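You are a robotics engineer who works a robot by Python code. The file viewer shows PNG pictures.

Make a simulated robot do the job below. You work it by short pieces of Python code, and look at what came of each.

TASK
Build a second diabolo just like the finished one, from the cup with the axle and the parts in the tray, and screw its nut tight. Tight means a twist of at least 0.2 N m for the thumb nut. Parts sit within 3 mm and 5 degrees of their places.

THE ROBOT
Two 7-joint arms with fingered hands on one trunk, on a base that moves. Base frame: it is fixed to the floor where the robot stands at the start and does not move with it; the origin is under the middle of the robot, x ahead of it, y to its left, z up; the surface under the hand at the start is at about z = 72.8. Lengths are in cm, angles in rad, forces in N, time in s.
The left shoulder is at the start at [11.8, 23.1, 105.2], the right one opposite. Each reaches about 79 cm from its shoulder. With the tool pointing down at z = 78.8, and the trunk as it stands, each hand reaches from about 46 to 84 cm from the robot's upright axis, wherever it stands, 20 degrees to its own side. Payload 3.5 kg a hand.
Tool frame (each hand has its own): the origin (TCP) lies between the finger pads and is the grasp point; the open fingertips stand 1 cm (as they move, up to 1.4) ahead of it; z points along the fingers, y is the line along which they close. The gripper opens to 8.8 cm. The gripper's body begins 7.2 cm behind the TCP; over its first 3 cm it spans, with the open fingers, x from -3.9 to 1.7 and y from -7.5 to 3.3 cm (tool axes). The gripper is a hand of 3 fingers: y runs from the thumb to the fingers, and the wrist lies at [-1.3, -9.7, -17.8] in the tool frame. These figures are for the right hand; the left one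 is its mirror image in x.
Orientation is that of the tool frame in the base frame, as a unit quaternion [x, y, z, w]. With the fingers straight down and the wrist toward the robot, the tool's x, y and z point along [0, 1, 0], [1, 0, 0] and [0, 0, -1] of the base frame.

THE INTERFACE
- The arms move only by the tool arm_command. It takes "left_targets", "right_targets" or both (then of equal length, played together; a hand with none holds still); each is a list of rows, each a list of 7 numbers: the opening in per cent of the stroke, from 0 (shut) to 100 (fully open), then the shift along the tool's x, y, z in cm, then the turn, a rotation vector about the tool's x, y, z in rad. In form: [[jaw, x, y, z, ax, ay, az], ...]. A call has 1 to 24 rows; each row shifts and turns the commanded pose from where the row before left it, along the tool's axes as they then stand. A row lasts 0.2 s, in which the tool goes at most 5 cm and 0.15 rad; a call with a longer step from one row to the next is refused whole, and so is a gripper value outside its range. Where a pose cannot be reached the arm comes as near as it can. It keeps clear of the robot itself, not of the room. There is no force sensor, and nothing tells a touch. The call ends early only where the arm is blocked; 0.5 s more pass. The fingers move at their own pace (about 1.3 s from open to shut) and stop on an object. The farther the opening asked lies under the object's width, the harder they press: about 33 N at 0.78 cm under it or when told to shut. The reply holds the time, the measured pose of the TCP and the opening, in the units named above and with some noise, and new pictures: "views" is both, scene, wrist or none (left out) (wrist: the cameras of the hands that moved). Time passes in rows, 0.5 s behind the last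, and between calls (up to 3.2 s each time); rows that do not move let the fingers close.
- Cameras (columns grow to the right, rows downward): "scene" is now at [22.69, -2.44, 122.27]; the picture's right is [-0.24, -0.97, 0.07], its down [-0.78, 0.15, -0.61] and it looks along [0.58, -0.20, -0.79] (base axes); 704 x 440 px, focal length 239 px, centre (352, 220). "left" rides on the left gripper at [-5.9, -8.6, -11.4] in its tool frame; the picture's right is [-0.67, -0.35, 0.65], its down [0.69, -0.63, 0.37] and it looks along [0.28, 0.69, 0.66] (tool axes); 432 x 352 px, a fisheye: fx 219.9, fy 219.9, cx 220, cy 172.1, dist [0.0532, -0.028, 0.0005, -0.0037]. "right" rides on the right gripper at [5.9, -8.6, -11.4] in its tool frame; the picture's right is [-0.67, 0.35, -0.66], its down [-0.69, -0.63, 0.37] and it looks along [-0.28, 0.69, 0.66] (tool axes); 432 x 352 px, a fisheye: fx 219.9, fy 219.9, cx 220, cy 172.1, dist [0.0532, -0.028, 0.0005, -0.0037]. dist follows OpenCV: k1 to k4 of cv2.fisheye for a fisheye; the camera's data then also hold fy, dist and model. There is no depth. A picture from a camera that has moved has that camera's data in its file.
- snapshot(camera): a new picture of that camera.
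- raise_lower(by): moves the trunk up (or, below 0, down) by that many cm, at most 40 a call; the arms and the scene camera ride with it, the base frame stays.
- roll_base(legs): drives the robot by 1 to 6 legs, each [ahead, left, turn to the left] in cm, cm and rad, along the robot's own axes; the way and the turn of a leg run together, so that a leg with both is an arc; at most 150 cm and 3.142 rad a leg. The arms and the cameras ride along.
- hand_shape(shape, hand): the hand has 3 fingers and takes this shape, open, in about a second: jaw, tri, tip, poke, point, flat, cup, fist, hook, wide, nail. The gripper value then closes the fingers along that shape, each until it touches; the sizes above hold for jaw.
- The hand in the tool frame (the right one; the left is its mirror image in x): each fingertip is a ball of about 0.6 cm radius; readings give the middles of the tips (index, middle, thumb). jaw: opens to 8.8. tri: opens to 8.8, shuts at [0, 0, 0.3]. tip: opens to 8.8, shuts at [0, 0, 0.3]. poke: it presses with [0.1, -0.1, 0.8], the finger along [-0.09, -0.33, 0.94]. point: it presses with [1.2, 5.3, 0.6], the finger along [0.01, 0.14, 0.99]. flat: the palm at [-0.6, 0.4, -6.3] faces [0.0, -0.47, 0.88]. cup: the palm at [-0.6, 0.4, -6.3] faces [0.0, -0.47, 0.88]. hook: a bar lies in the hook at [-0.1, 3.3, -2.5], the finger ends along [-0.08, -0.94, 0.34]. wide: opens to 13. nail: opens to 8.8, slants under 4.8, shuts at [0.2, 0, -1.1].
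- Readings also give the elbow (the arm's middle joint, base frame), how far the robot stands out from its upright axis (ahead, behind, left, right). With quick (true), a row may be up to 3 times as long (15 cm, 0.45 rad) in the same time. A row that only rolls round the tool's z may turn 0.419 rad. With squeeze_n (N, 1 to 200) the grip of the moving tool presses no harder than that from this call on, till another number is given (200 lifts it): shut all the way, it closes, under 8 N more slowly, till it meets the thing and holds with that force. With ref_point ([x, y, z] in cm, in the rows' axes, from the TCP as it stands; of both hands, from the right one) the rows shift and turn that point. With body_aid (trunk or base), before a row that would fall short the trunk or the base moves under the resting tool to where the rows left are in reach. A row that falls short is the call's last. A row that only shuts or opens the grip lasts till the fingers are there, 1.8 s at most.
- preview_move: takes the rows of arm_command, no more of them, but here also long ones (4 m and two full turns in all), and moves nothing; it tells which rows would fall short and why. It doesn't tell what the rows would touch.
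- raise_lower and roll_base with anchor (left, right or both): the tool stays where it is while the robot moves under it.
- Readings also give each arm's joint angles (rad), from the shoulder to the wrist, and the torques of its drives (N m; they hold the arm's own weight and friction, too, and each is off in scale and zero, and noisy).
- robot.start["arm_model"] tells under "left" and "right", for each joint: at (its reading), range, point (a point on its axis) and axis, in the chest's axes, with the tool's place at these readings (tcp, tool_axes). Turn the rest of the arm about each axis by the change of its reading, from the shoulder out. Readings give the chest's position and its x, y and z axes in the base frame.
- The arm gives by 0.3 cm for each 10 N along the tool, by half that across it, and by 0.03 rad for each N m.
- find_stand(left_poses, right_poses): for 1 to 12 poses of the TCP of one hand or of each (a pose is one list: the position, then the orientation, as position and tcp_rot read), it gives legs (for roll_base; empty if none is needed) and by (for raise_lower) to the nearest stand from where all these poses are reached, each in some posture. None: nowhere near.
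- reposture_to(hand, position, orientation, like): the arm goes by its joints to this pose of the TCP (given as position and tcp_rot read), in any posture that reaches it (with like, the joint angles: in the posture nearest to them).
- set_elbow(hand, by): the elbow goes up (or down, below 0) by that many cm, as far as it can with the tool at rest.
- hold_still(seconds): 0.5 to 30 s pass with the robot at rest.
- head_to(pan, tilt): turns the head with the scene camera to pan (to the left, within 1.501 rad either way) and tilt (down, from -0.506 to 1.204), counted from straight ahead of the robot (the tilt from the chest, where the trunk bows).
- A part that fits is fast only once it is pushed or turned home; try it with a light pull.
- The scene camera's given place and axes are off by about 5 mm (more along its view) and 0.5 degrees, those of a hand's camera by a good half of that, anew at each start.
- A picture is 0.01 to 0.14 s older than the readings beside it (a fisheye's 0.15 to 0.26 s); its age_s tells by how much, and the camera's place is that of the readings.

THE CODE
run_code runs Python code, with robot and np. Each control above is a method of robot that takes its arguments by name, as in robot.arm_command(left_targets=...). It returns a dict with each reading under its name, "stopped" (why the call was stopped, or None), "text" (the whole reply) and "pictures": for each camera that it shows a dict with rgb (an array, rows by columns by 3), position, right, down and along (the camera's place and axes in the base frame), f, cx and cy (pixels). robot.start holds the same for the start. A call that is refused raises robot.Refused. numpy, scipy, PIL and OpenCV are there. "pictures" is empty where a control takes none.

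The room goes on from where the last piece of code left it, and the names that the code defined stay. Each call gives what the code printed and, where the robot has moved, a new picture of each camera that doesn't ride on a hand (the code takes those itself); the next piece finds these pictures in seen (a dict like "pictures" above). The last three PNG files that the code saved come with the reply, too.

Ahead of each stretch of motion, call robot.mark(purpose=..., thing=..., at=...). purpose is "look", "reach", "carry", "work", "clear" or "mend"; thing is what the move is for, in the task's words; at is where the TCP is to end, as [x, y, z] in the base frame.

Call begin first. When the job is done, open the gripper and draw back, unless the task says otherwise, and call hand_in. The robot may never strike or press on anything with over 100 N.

Request:
begin()

```text
The code runs in /workdir/runs/start0.
time: 0.0
left_position: [46.54, 3.86, 101.12]
left_tcp_rot: [0.707, 0.707, 0.0, 0.0]
left_finger_gap: 8.78
left_shape: jaw
left_fingertips: [[-0.4, 5.01, 0.17], [0.94, 5.01, 0.37], [0.05, -4.99, 0.11]]
left_joint angles: [2.155, 0.942, -1.227, 2.129, 2.073, -2.018, 2.33]
left_joint torques: [11.1, 2.65, 5.37, -1.99, -0.46, -0.21, 0.01]
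left_elbow: [37.35, 34.02, 117.77]
right_position: [45.13, -33.8, 105.79]
right_tcp_rot: [0.708, 0.706, 0.0, -0.001]
right_finger_gap: 8.74
right_shape: jaw
right_fingertips: [[0.5, 4.89, 0.19], [-0.92, 4.97, 0.21], [0.0, -4.92, 0.12]]
right_joint angles: [1.333, 2.018, -0.51, 2.155, 2.231, -1.553, 1.183]
right_joint torques: [4.72, 5.19, 4.83, -3.07, -0.19, 0.14, 0.02]
right_elbow: [12.56, -51.46, 115.7]
trunk travel left (down, up): [-12.5, 33.0]
robot x, y, heading: [-0.21, -0.09, 0.004]
stands out: [53.0, 23.8, 39.5, 59.0]
chest position: [5.93, -0.04, 103.81]
chest axes: [[0.9586, 0.0003, -0.2849], [0.0, 1.0, 0.0011], [0.2849, -0.001, 0.9586]]
head pan, tilt: [-0.255, 0.628]
at 0 s; pictures: scene
```

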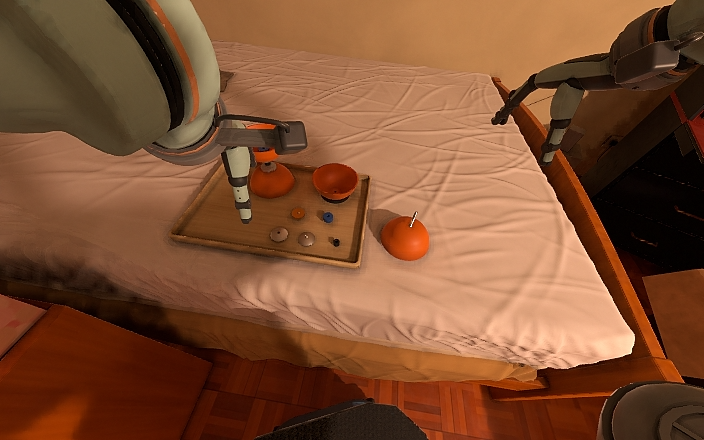

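```python
from PIL import Image
import json
print({k:(v if k!='pictures' else list(v.keys())) for k,v in robot.start.items() if k not in ('text',)})
P={}
for c in ['scene','left','right']:
    r=robot.snapshot(camera=c)
    p=r['pictures'][c]; P[c]=p
    print(c,{k:v for k,v in p.items() if k!='rgb'})
Image.fromarray(P['scene']['rgb'][120:300,160:460]).resize((1500,900),Image.BICUBIC).save('s.png')
Image.fromarray(P['left']['rgb']).resize((1296,1056),Image.BICUBIC).save('l.png')
Image.fromarray(P['right']['rgb']).resize((1296,1056),Image.BICUBIC).save('r.png')
```

```text
{'stopped': None, 'time': 0.0, 'left_position': [46.54, 3.86, 101.12], 'left_tcp_rot': [0.707, 0.707, 0.0, 0.0], 'left_finger_gap': 8.78, 'left_shape': 'jaw', 'left_fingertips': [[-0.4, 5.01, 0.17], [0.94, 5.01, 0.37], [0.05, -4.99, 0.11]], 'left_joint angles': [2.155, 0.942, -1.227, 2.129, 2.073, -2.018, 2.33], 'left_joint torques': [11.1, 2.65, 5.37, -1.99, -0.46, -0.21, 0.01], 'left_elbow': [37.35, 34.02, 117.77], 'right_position': [45.13, -33.8, 105.79], 'right_tcp_rot': [0.708, 0.706, 0.0, -0.001], 'right_finger_gap': 8.74, 'right_shape': 'jaw', 'right_fingertips': [[0.5, 4.89, 0.19], [-0.92, 4.97, 0.21], [0.0, -4.92, 0.12]], 'right_joint angles': [1.333, 2.018, -0.51, 2.155, 2.231, -1.553, 1.183], 'right_joint torques': [4.72, 5.19, 4.83, -3.07, -0.19, 0.14, 0.02], 'right_elbow': [12.56, -51.46, 115.7], 'trunk travel left (down, up)': [-12.5, 33.0], 'robot x, y, heading': [-0.21, -0.09, 0.004], 'stands out': [53.0, 23.8, 39.5, 59.0], 'chest position': [5.93, -0.04, 103.81], 'chest axes': [[0.9586, 0.0003, -0.2849], [0.0, 1.0, 0.0011], [0.2849, -0.001, 0.9586]], 'head pan, tilt': [-0.255, 0.628], 'pictures': ['scene', 'right', 'left'], 'arm_model': {'left': {'at': [2.15461, 0.943, -1.22732, 2.12913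, 2.07432, -2.01812, 2.33036], 'range': [[-1.15192, 2.96706], [-0.40143, 2.56563], [-2.56563, 2.56563], [0.03491, 2.51327], [-2.86234, 2.86234], [-2.86234, 2.86234], [-3.00197, 3.00197]], 'point': [[3.6, 17.41, 0.02], [5.25, 23.24, 2.97], [11.27, 27.24, 8.4], [26.12, 33.99, 22.06], [27.16, 24.62, 23.82], [24.98, 5.31, 23.32], [29.42, 5.3, 20.07]], 'axis': [[0.0008, -0.9556, -0.2945], [-0.5542, -0.2456, 0.7953], [-0.6657, -0.4428, -0.6007], [0.6902, -0.0592, -0.7212], [0.112, 0.9934, 0.0256], [-0.7746, 0.5963, -0.2109], [-0.8061, 0.001, 0.5918]], 'slides': [False, False, False, False, False, False, False], 'tcp': [39.37, 4.02, 9.08], 'tool_axes': [[0.0003, 1.0, -0.0012], [0.9578, 0.0, 0.2876], [0.2876, -0.0012, -0.9578]]}, 'right': {'at': [1.33291, 2.01725, -0.51016, 2.15566, 2.23018, -1.55282, 1.18403], 'range': [[-1.15192, 2.96706], [-0.40143, 2.56563], [-2.56563, 2.56563], [0.03491, 2.51327], [-2.86234, 2.86234], [-2.86234, 2.86234], [-3.00197, 3.00197]], 'point': [[3.59, -17.19, 0.06], [5.52, -23.48, 1.52], [4.22, -31.92, 4.47], [3.15, -51.19, 13.42], [9.73, -47.34, 19.25], [22.17, -34.89, 27.5], [26.6, -34.9, 24.24]], 'axis': [[-0.0014, -0.955, 0.2965], [-0.2324, -0.2881, -0.929], [-0.1433, -0.9346, 0.3256], [-0.726, 0.3229, 0.6072], [0.6399, 0.6405, 0.4245], [0.8776, -0.3278, 0.3498], [0.8057, -0.0007, -0.5923]], 'slides': [False, False, False, False, False, False, False], 'tcp': [36.55, -33.64, 13.25], 'tool_axes': [[0.0012, 1.0, 0.0003], [0.9579, -0.0012, 0.2871], [0.2871, 0.0, -0.9579]]}}}
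scene {'position': array([ 22.69,  -2.44, 122.27]), 'right': array([-0.2416, -0.9678,  0.0708]), 'down': array([-0.7755,  0.1487, -0.6136]), 'along': array([ 0.5833, -0.2031, -0.7865]), 'f': 239.3, 'cx': 352.0, 'cy': 220.0, 'age_s': 0.043}
left {'position': array([ 38.02,  -2.05, 112.43]), 'right': array([-0.3486, -0.6698, -0.6557]), 'down': array([-0.6306,  0.6851, -0.3646]), 'along': array([ 0.6935,  0.2864, -0.6612]), 'f': 219.9, 'cx': 220.0, 'cy': 172.1, 'fy': 219.9, 'dist': array([ 0.0532, -0.028 ,  0.0005, -0.0037]), 'model': 'fisheye', 'age_s': 0.207}
right {'position': array([ 36.5 , -27.89, 117.34]), 'right': array([ 0.3474, -0.6713,  0.6547]), 'down': array([-0.6301, -0.6842, -0.3672]), 'along': array([ 0.6945, -0.285 , -0.6606]), 'f': 219.9, 'cx': 220.0, 'cy': 172.1, 'fy': 219.9, 'dist': array([ 0.0532, -0.028 ,  0.0005, -0.0037]), 'model': 'fisheye', 'age_s': 0.246}
at 0 s; pictures: s.png, l.png, r.png
```

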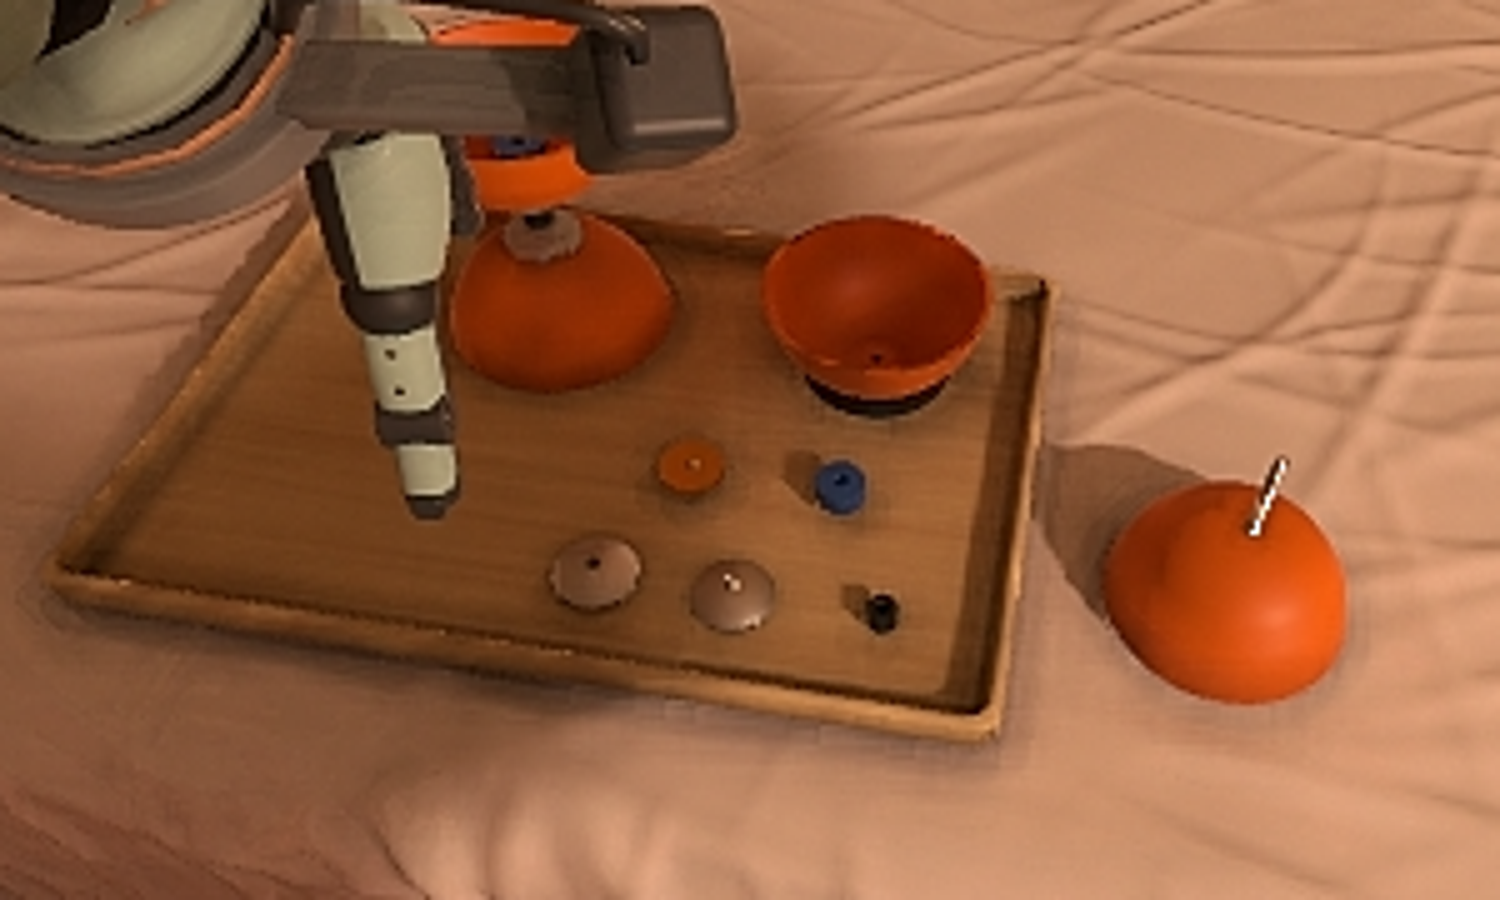

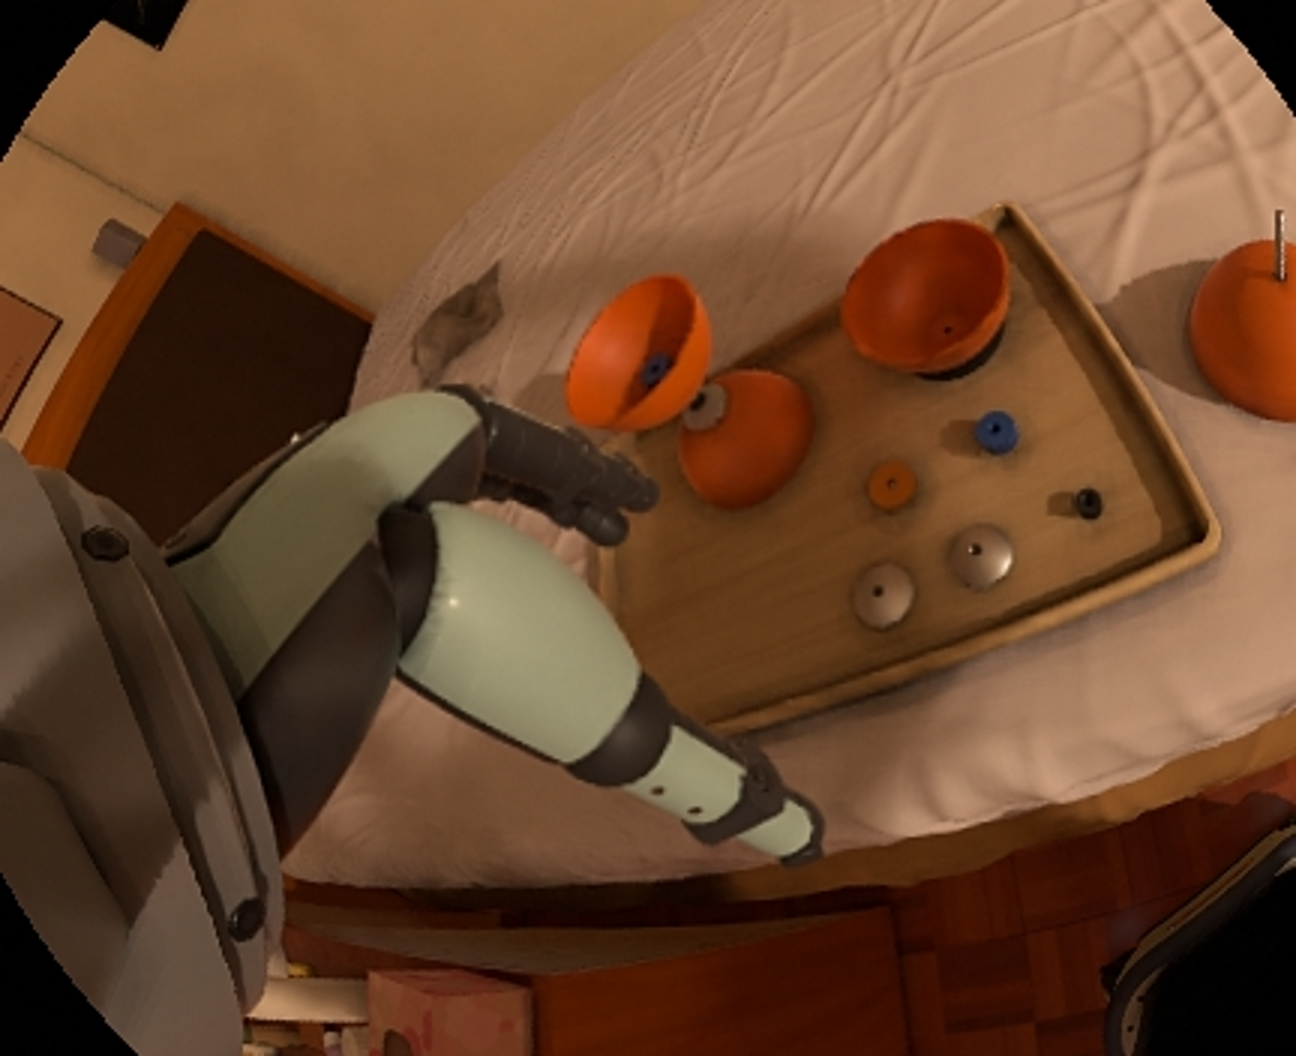

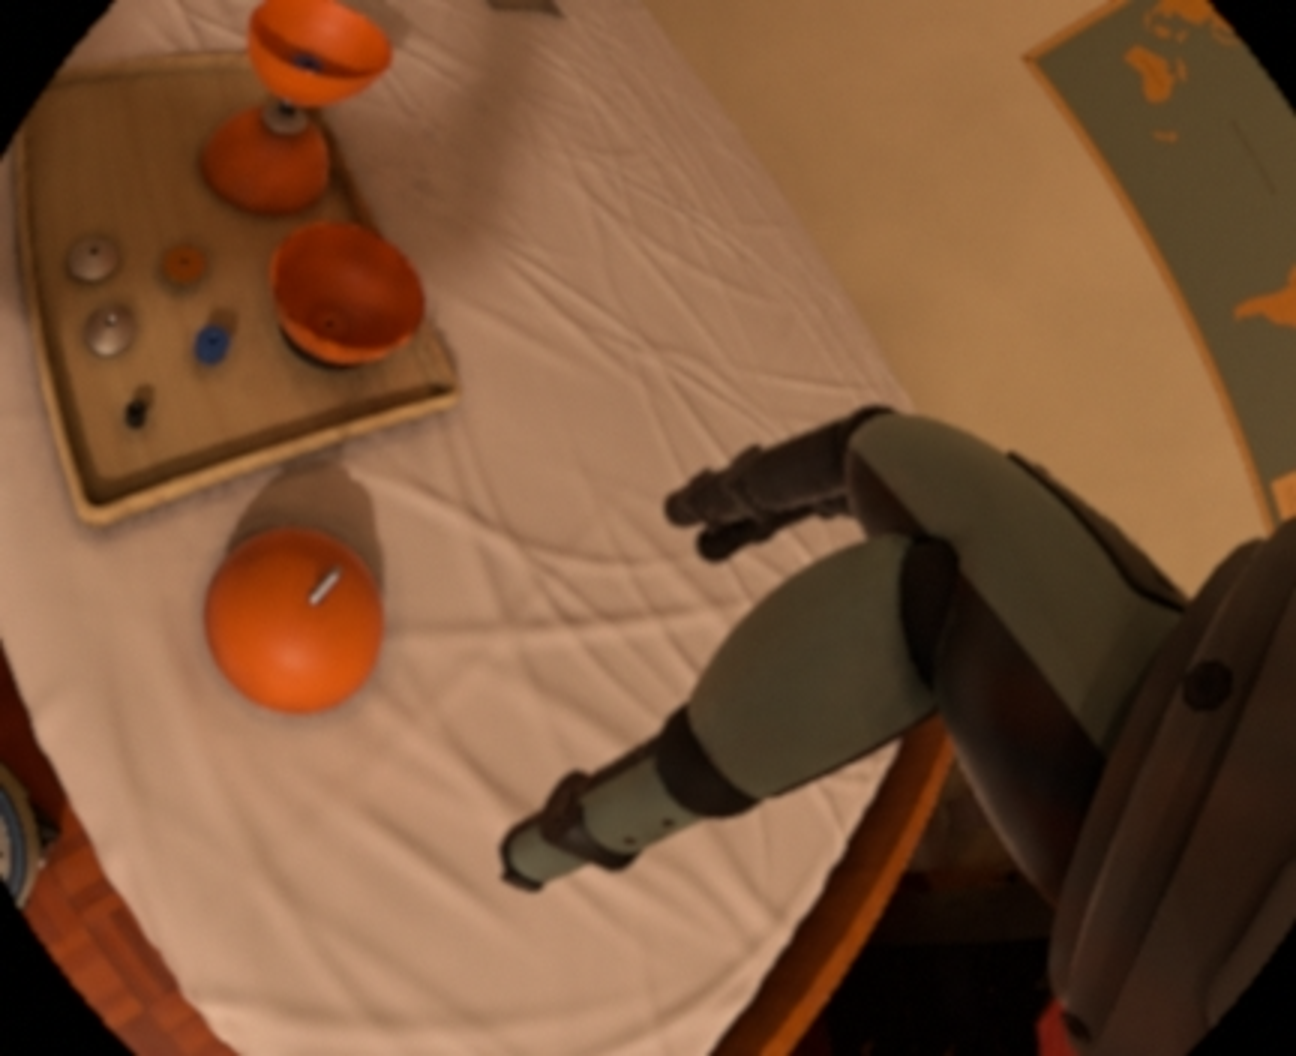

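```python
import cv2
from scipy.spatial.transform import Rotation as Rot
def snap(c,n=6):
    ims=[];ps=[]
    for i in range(n):
        p=robot.snapshot(camera=c)['pictures'][c]; ims.append(p['rgb'].astype(np.float32)); ps.append(p)
    q=dict(ps[-1]); q['rgb']=np.mean(ims,0)
    for k in ['position','right','down','along']:
        q[k]=np.mean([np.array(x[k],float) for x in ps],0)
    q['sd']=float(np.std(ims,0).mean())
    return q
def camR(p):
    R=np.array([p['right'],p['down'],p['along']],float).T
    U,_,Vt=np.linalg.svd(R); return U@Vt
def proj(p,X):
    X=np.atleast_2d(np.array(X,float)); Y=(X-p['position'])@camR(p)
    if p.get('model')=='fisheye':
        r=np.hypot(Y[:,0],Y[:,1]); th=np.arctan2(r,Y[:,2]); k=p['dist']
        td=th*(1+k[0]*th**2+k[1]*th**4+k[2]*th**6+k[3]*th**8)
        s=td/np.maximum(r,1e-9)
        return np.stack([p['cx']+p['f']*Y[:,0]*s,p['cy']+p['f']*Y[:,1]*s],1)
    return np.stack([p['cx']+p['f']*Y[:,0]/Y[:,2],p['cy']+p['f']*Y[:,1]/Y[:,2]],1)
def ray(p,u,v):
    x=(u-p['cx'])/p['f']; y=(v-p['cy'])/p['f']
    if p.get('model')=='fisheye':
        td=np.hypot(x,y); k=p['dist']; th=td
        for i in range(20):
            f=th*(1+k[0]*th**2+k[1]*th**4+k[2]*th**6+k[3]*th**8)-td
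            df=1+3*k[0]*th**2+5*k[1]*th**4+7*k[2]*th**6+9*k[3]*th**8
            th-=f/df
        d=np.array([np.sin(th)*x/max(td,1e-9),np.sin(th)*y/max(td,1e-9),np.cos(th)])
    else:
        d=np.array([x,y,1.]); d/=np.linalg.norm(d)
    return camR(p)@d
def hit(p,u,v,z):
    d=ray(p,u,v); return p['position']+d*(z-p['position'][2])/d[2]
def tri(obs):
    A=np.zeros((3,3));b=np.zeros(3)
    for p,u,v in obs:
        d=ray(p,u,v); M=np.eye(3)-np.outer(d,d); A+=M; b+=M@p['position']
    X=np.linalg.solve(A,b)
    return X,[np.round(proj(p,X)[0]-[u,v],2) for p,u,v in obs]
def crop(p,box,s,gam=1.0,grid=0,marks=None,curves=None):
    x0,y0,x1,y1=box
    im=np.clip(p['rgb'],0,255).astype(np.float32)
    im=255*(im/255)**gam
    M=np.array([[s,0,-(x0)*s],[0,s,-(y0)*s]],np.float32)
    o=cv2.warpAffine(im,M,(int((x1-x0)*s),int((y1-y0)*s)),flags=cv2.INTER_CUBIC)
    o=np.ascontiguousarray(np.clip(o,0,255).astype(np.uint8))
    if grid:
        for x in range((int(x0)//grid+1)*grid,int(x1),grid):
            cv2.line(o,(int((x-x0)*s),0),(int((x-x0)*s),10),(255,255,255),1); cv2.putText(o,str(x),(int((x-x0)*s)-12,24),0,0.45,(255,255,255),1)
        for y in range((int(y0)//grid+1)*grid,int(y1),grid):
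            cv2.line(o,(0,int((y-y0)*s)),(10,int((y-y0)*s)),(255,255,255),1); cv2.putText(o,str(y),(12,int((y-y0)*s)+4),0,0.45,(255,255,255),1)
    if marks is not None:
        for u,v in marks: cv2.drawMarker(o,(int(round((u-x0)*s)),int(round((v-y0)*s))),(0,255,0),cv2.MARKER_CROSS,10,1)
    if curves is not None:
        for c in curves:
            pts=((np.array(c)-[x0,y0])*s*16).astype(np.int32)
            cv2.polylines(o,[pts],False,(0,255,255),1,cv2.LINE_AA,4)
    return o
def save(o,n): Image.fromarray(o).save(n)
S0=snap('scene',10);L0=snap('left',10);R0=snap('right',10)
print(S0['sd'],L0['sd'],R0['sd'])
save(crop(L0,(180,60,432,230),6,0.7,10),'l.png')
save(crop(R0,(10,0,160,250),5,0.7,10),'r.png')
save(crop(S0,(235,110,440,270),7,0.7,10),'s.png')
```

```text
0.7175576686859131 3.211958885192871 3.5679445266723633
at 0 s; pictures: l.png, r.png, s.png
```

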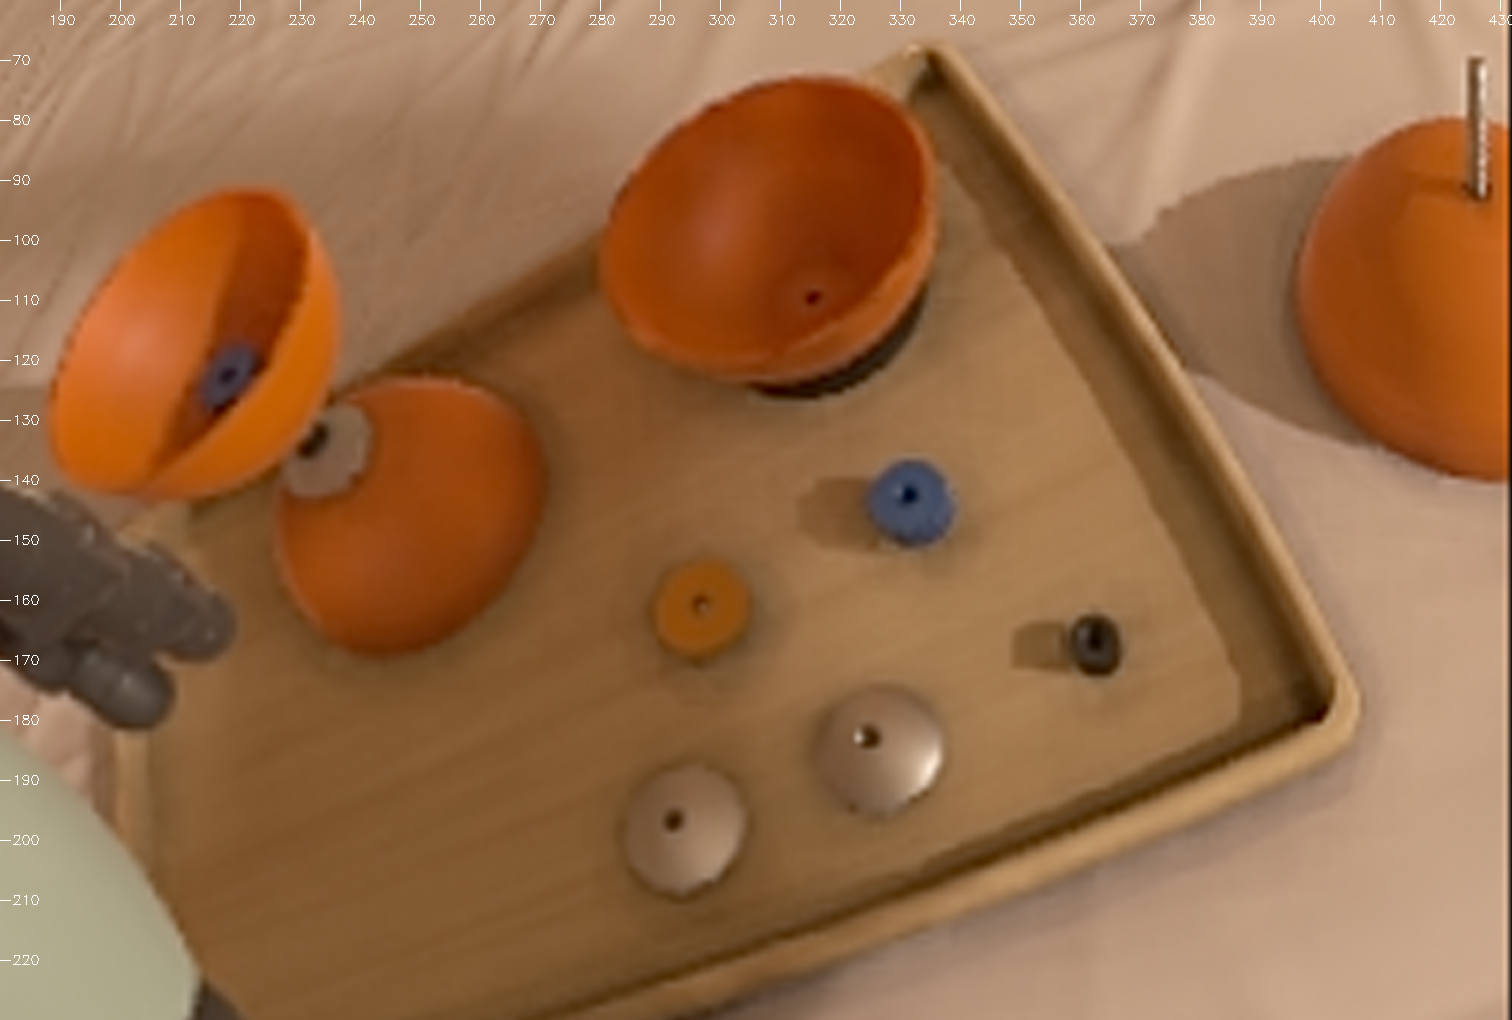

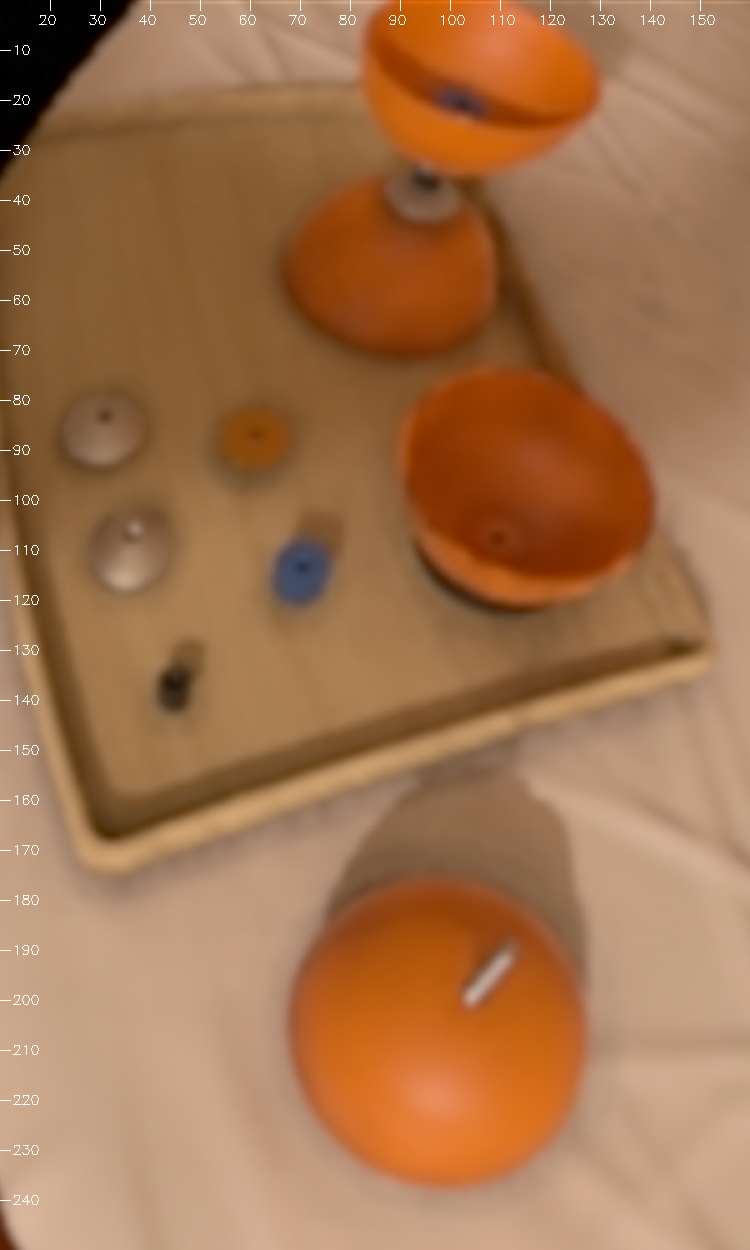

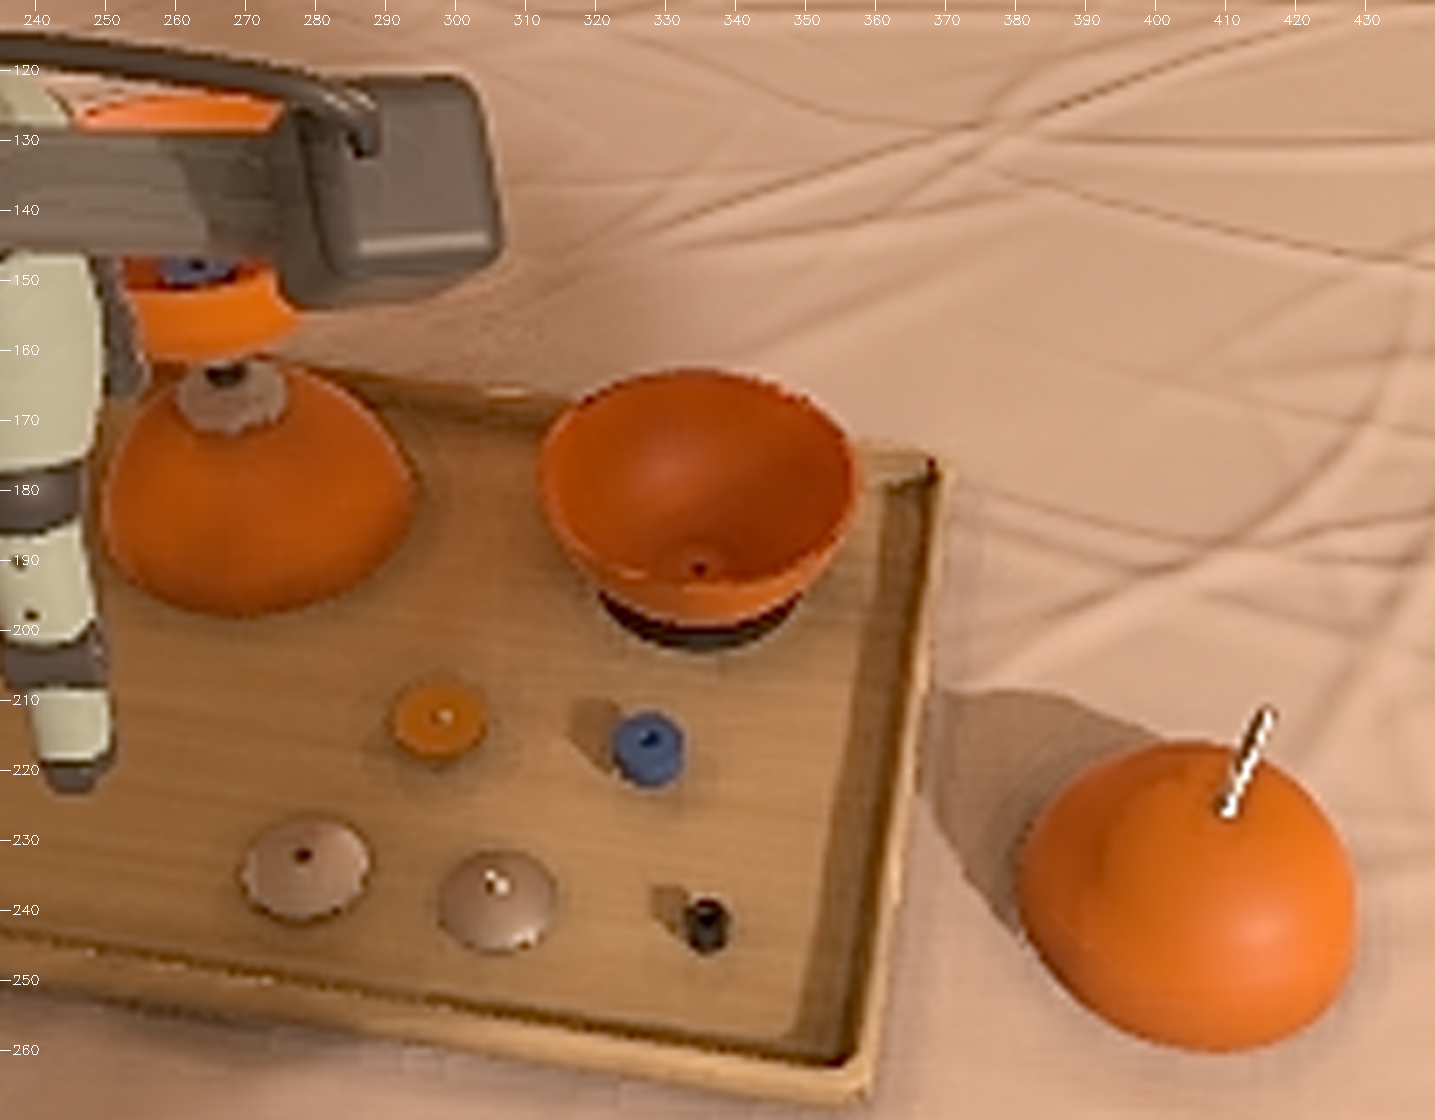

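```python
pts={'coneA':[(292.2,196.7),(30.8,83.2),(278.3,232.1)],
'coneB':[(324.7,182.8),(36.6,106.2),(306,236)],
'washer':[(297,160.8),(61,86.6),(298,212.3)],
'nut':[(331.5,142.3),(70.4,113.4),(327.9,215.6)],
'spacer':[(362.5,166.7),(45,137),(336,241)],
'cuphole':[(315.3,109.5),(109.4,107.6),(334.9,191.1)],
'axtip':[(426,70.3),(112.4,190),(416.3,211.6)],
'axbase':[(426.5,92.5),(104,200),(410.3,226)],
'fnut':[(218,122.5),(102.2,20.8),(263.3,147.9)]}
for k,(l,r_,s) in pts.items():
    X,e=tri([(L0,*l),(R0,*r_),(S0,*s)]); X2,e2=tri([(L0,*l),(R0,*r_)])
    print(k,X.round(2),e,'| LR',X2.round(2),e2)
save(crop(L0,(195,100,255,155),18,0.6,5),'l.png')
save(crop(L0,(275,130,375,215),12,0.7,5),'l2.png')
save(crop(S0,(260,200,350,255),14,0.7,5),'s.png')
```

```text
coneA [58.22  3.52 74.57] [array([1.14, 0.92]), array([0.17, 0.32]), array([-0.71, -1.17])] | LR [58.28  3.55 74.75] [array([0.48, 0.48]), array([ 0.4 , -0.43])]
coneB [55.82 -2.77 74.51] [array([0.79, 0.89]), array([0.1 , 0.45]), array([-0.49, -1.06])] | LR [55.86 -2.77 74.75] [array([0.32, 0.33]), array([ 0.27, -0.29])]
washer [63.56 -1.74 74.59] [array([0.7 , 0.92]), array([-0.19,  0.74]), array([-0.46, -1.44])] | LR [63.57 -1.77 74.92] [array([0.15, 0.14]), array([ 0.12, -0.13])]
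nut [60.78 -9.07 74.8 ] [array([0.67, 1.35]), array([0.19, 0.19]), array([-0.05, -1.08])] | LR [60.73 -9.12 75.14] [array([0.51, 0.47]), array([ 0.41, -0.47])]
spacer [53.14 -9.68 74.02] [array([0.32, 1.08]), array([ 0.36, -0.22]), array([ 0.23, -0.44])] | LR [53.11 -9.73 74.23] [array([0.51, 0.52]), array([ 0.43, -0.47])]
cuphole [ 70.54 -12.84  73.44] [array([0.85, 1.27]), array([-0.09,  0.49]), array([-0.21, -1.51])] | LR [ 70.5  -12.85  73.84] [array([0.38, 0.32]), array([ 0.3 , -0.35])]
axtip [ 51.66 -27.54  82.97] [array([-0.02,  2.06]), array([-0.12, -0.45]), array([ 1.33, -1.01])] | LR [ 51.57 -27.6   83.34] [array([0.51, 0.46]), array([ 0.43, -0.51])]
axbase [ 51.53 -27.55  77.57] [array([0.21, 1.7 ]), array([ 0.34, -0.96]), array([ 1.1 , -0.42])] | LR [ 51.44 -27.62  77.84] [array([0.78, 0.72]), array([ 0.65, -0.79])]
fnut [77.03  4.23 85.49] [array([1.34, 0.91]), array([-0.98,  1.14]), array([-0.88, -2.94])] | LR [77.27  4.29 85.75] [array([-0.02, -0.01]), array([-0.01,  0.02])]
at 0 s; pictures: l.png, l2.png, s.png
```

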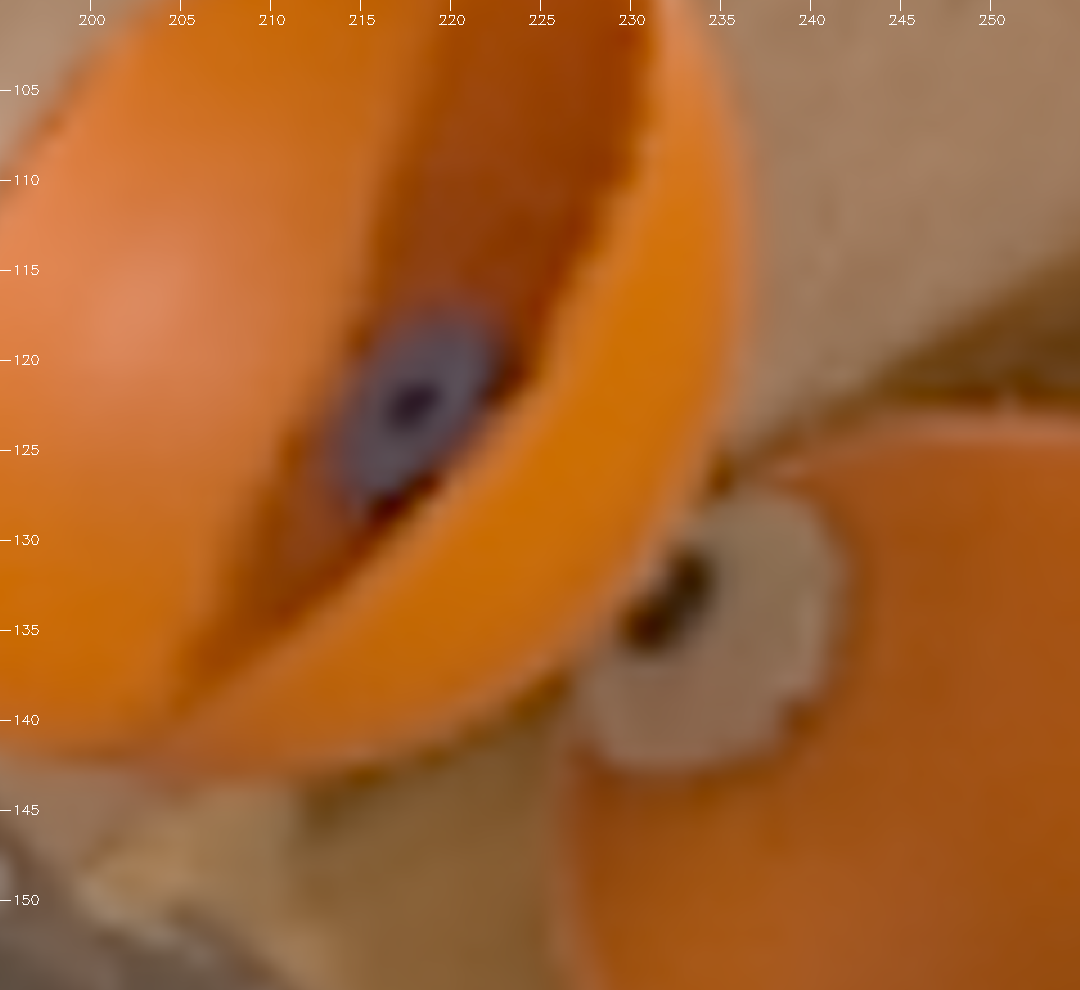

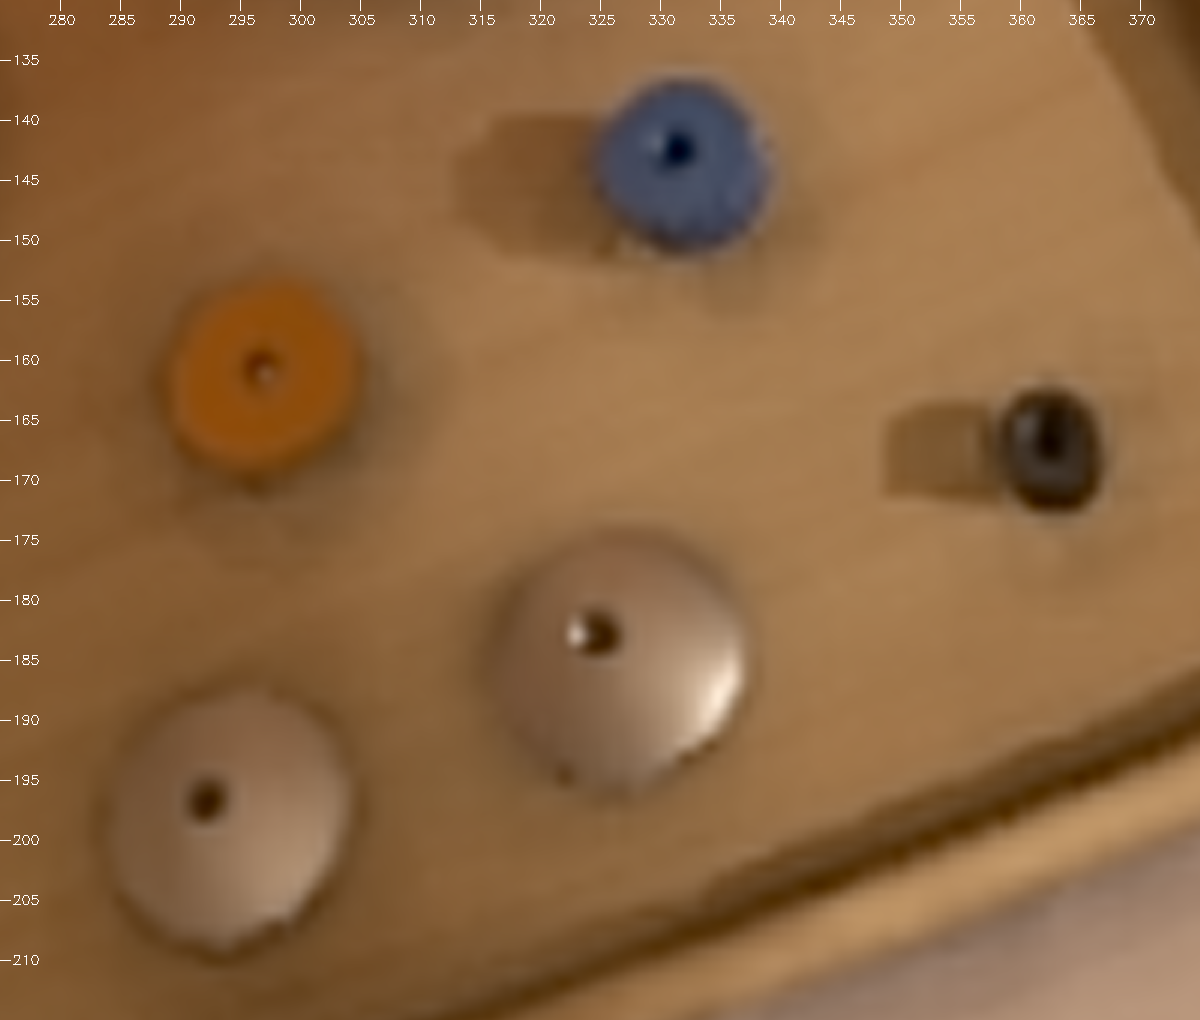

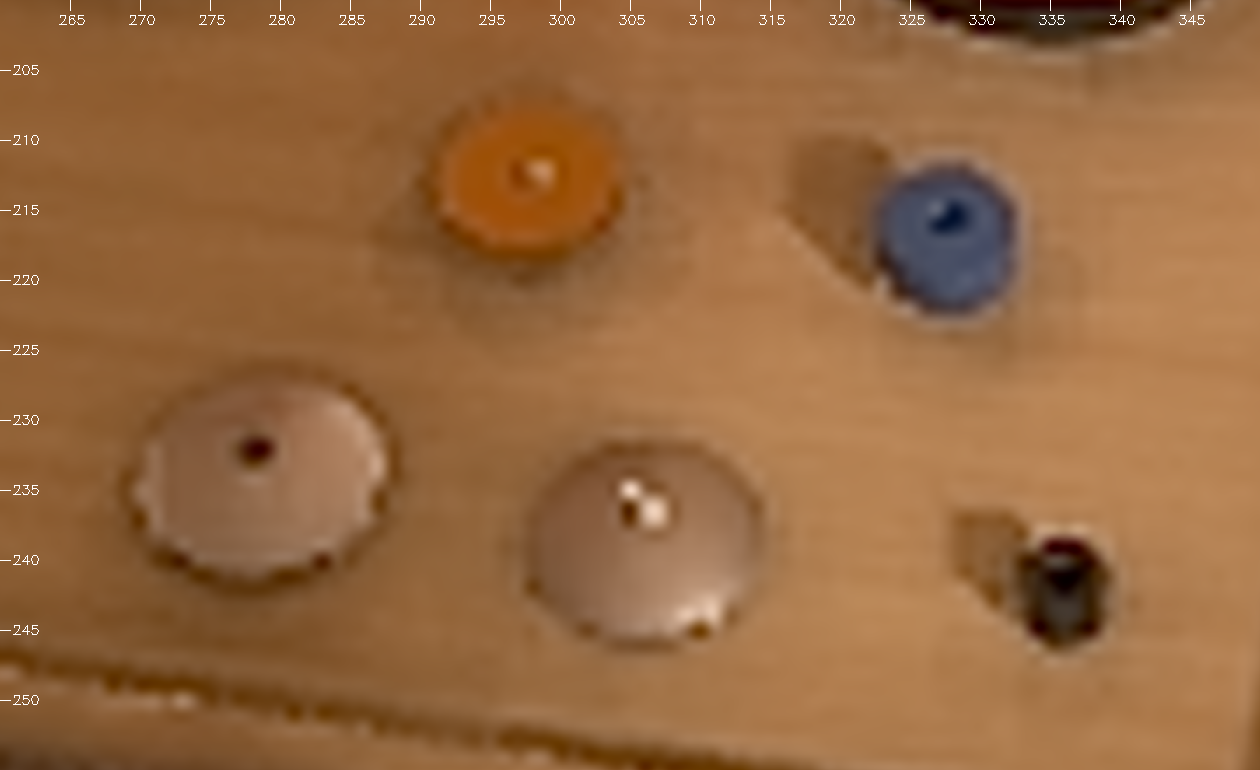

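```python
from scipy.spatial.transform import Slerp
from scipy.interpolate import PchipInterpolator
RD=Rot.from_matrix(np.array([[0,1,0],[1,0,0],[0,0,-1]],float).T)
def down(yaw): return Rot.from_euler('z',yaw,degrees=True)*RD
CMD={h:[np.array(robot.start[h+'_position'],float),Rot.from_quat(robot.start[h+'_tcp_rot'])] for h in ('left','right')}
JAW={'left':100,'right':100}
LAST=robot.start
def path(h,wps,v=4.0,w=0.13,n=None,ease=True):
    """wps: list of (pos,rot); smooth path from the commanded pose; returns list of poses"""
    Ps=[CMD[h][0]]+[np.array(x[0],float) for x in wps]; Rs=[CMD[h][1]]+[x[1] for x in wps]
    d=[max(np.linalg.norm(Ps[i+1]-Ps[i])/v,(Rs[i].inv()*Rs[i+1]).magnitude()/w,1e-3) for i in range(len(wps))]
    t=np.r_[0,np.cumsum(d)]; T=t[-1]
    f=PchipInterpolator(t,np.array(Ps)) if len(wps)>1 else (lambda s:Ps[0]+(Ps[1]-Ps[0])*s/T)
    sl=Slerp(t,Rot.concatenate(Rs))
    N=n or max(1,int(np.ceil(T))+(1 if ease and T>1.5 else 0))
    while True:
        wt=np.ones(N)
        if ease and N>=3: wt[0]=0.55; wt[-1]=0.45
        s=np.minimum(np.cumsum(wt)/wt.sum()*T,T)
        out=[(np.array(f(x)),sl(x)) for x in s]
        pr=[tuple(CMD[h])]+out
        ok=all(np.linalg.norm(pr[i+1][0]-pr[i][0])<4.95 and (pr[i][1].inv()*pr[i+1][1]).magnitude()<0.148 for i in range(N))
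        if ok or n: return out
        N+=1
def torows(h,poses,jaw=None,start=None):
    p,R=start or CMD[h]; rows=[]
    js=[JAW[h]]*len(poses) if jaw is None else (list(jaw) if np.ndim(jaw) else [jaw]*len(poses))
    for (q,Q),j in zip(poses,js):
        rows.append([float(j)]+[float(x) for x in R.inv().apply(q-p)]+[float(x) for x in (R.inv()*Q).as_rotvec()]); p,R=q,Q
    return rows
def report(r,hs=('left','right')):
    for h in hs:
        p=np.array(r[h+'_position']);Q=Rot.from_quat(r[h+'_tcp_rot'])
        print(h,'pos',p,'err',(p-CMD[h][0]).round(2),'rot err',(Q*CMD[h][1].inv()).as_rotvec().round(3),'gap',r[h+'_finger_gap'],'q',r[h+'_joint angles'])
    print('t',r['time'],'stopped',r['stopped'])
def play(L=None,R=None,jl=None,jr=None,quiet=False,**kw):
    global LAST
    d={}
    if L is not None: d['left']=(list(L),jl)
    if R is not None: d['right']=(list(R),jr)
    N=max(len(x[0]) for x in d.values()); rows={}
    for h,(ps,j) in d.items():
        if j is not None and np.ndim(j): j=list(j)+[j[-1]]*(N-len(j))
        ps+= [ps[-1]]*(N-len(ps)); rows[h]=torows(h,ps,j)
    for a in range(0,N,24):
        r=robot.arm_command(**{h+'_targets':rows[h][a:a+24] for h in d},views='none',**kw); LAST=r
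        for h in d:
            b=min(a+24,N)-1; CMD[h]=list(d[h][0][b]); JAW[h]=rows[h][b][0]
        if r['stopped']:
            print('STOPPED',r['text']); break
    if not quiet: report(r,list(d))
    return r
def prev(h,poses,jaw=None):
    r=robot.preview_move(**{h+'_targets':torows(h,poses,jaw)}); return r
ps=path('left',[((69.6,6.9,98.1),down(0))])
print(prev('left',ps)['text'])
robot.mark(purpose='look',thing='finished diabolo',at=[69.6,6.9,98.1])
r=play(L=ps)
print(r['text'])
L1=snap('left',12); S1=snap('scene',6)
save(crop(L1,(0,0,432,352),3,0.7,20),'l.png')
c=proj(L1,[77.1,4.2,85.6])[0]; print(c)
save(crop(L1,(c[0]-55,c[1]-55,c[0]+55,c[1]+55),10,0.7,10),'l2.png')
```

```text
every row is in reach
left fingertips at the last pose, as now bent (base frame): [[74.4, 6.5, 98.0], [74.5, 7.9, 97.9], [64.5, 7.0, 98.1]]
left pos [69.54  6.95 98.24] err [-0.06  0.05  0.14] rot err [0.001 0.001 0.   ] gap 8.78 q [1.883, 0.7, -1.075, 1.236, 1.62, -1.733, 1.456]
t 2.4 stopped None
time: 2.4
left_position: [69.54, 6.95, 98.24]
left_tcp_rot: [0.707, 0.707, 0.0, -0.001]
left_finger_gap: 8.78
left_shape: jaw
left_fingertips: [[-0.4, 5.01, 0.17], [0.94, 5.01, 0.37], [0.05, -4.99, 0.11]]
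left_joint angles: [1.883, 0.7, -1.075, 1.236, 1.62, -1.733, 1.456]
left_joint torques: [15.78, 4.65, 5.68, 0.44, -0.34, 0.04, 0.02]
left_elbow: [41.26, 29.18, 109.02]
right_position: [45.15, -33.82, 105.75]
right_tcp_rot: [0.708, 0.706, 0.0, -0.002]
right_finger_gap: 8.75
right_shape: jaw
right_fingertips: [[0.5, 4.89, 0.19], [-0.92, 4.97, 0.21], [0.0, -4.92, 0.12]]
right_joint angles: [1.335, 2.021, -0.508, 2.155, 2.238, -1.555, 1.182]
right_joint torques: [4.69, 5.19, 4.72, -2.9, -0.2, 0.17, 0.01]
right_elbow: [12.67, -51.37, 115.72]
left joints allow a turn about the tool's z of: [1.396, -1.047]
trunk travel left (down, up): [-12.5, 33.0]
robot x, y, heading: [-0.21, -0.09, 0.004]
stands out: [76.0, 23.8, 36.3, 59.0]
chest position: [6.0, -0.13, 103.67]
chest axes: [[0.9578, 0.0003, -0.2875], [0.0, 1.0, 0.0011], [0.2875, -0.0011, 0.9578]]
head pan, tilt: [-0.255, 0.628]
[281.278266   178.94493234]
at 2 s; pictures: scene, l.png, l2.png
```

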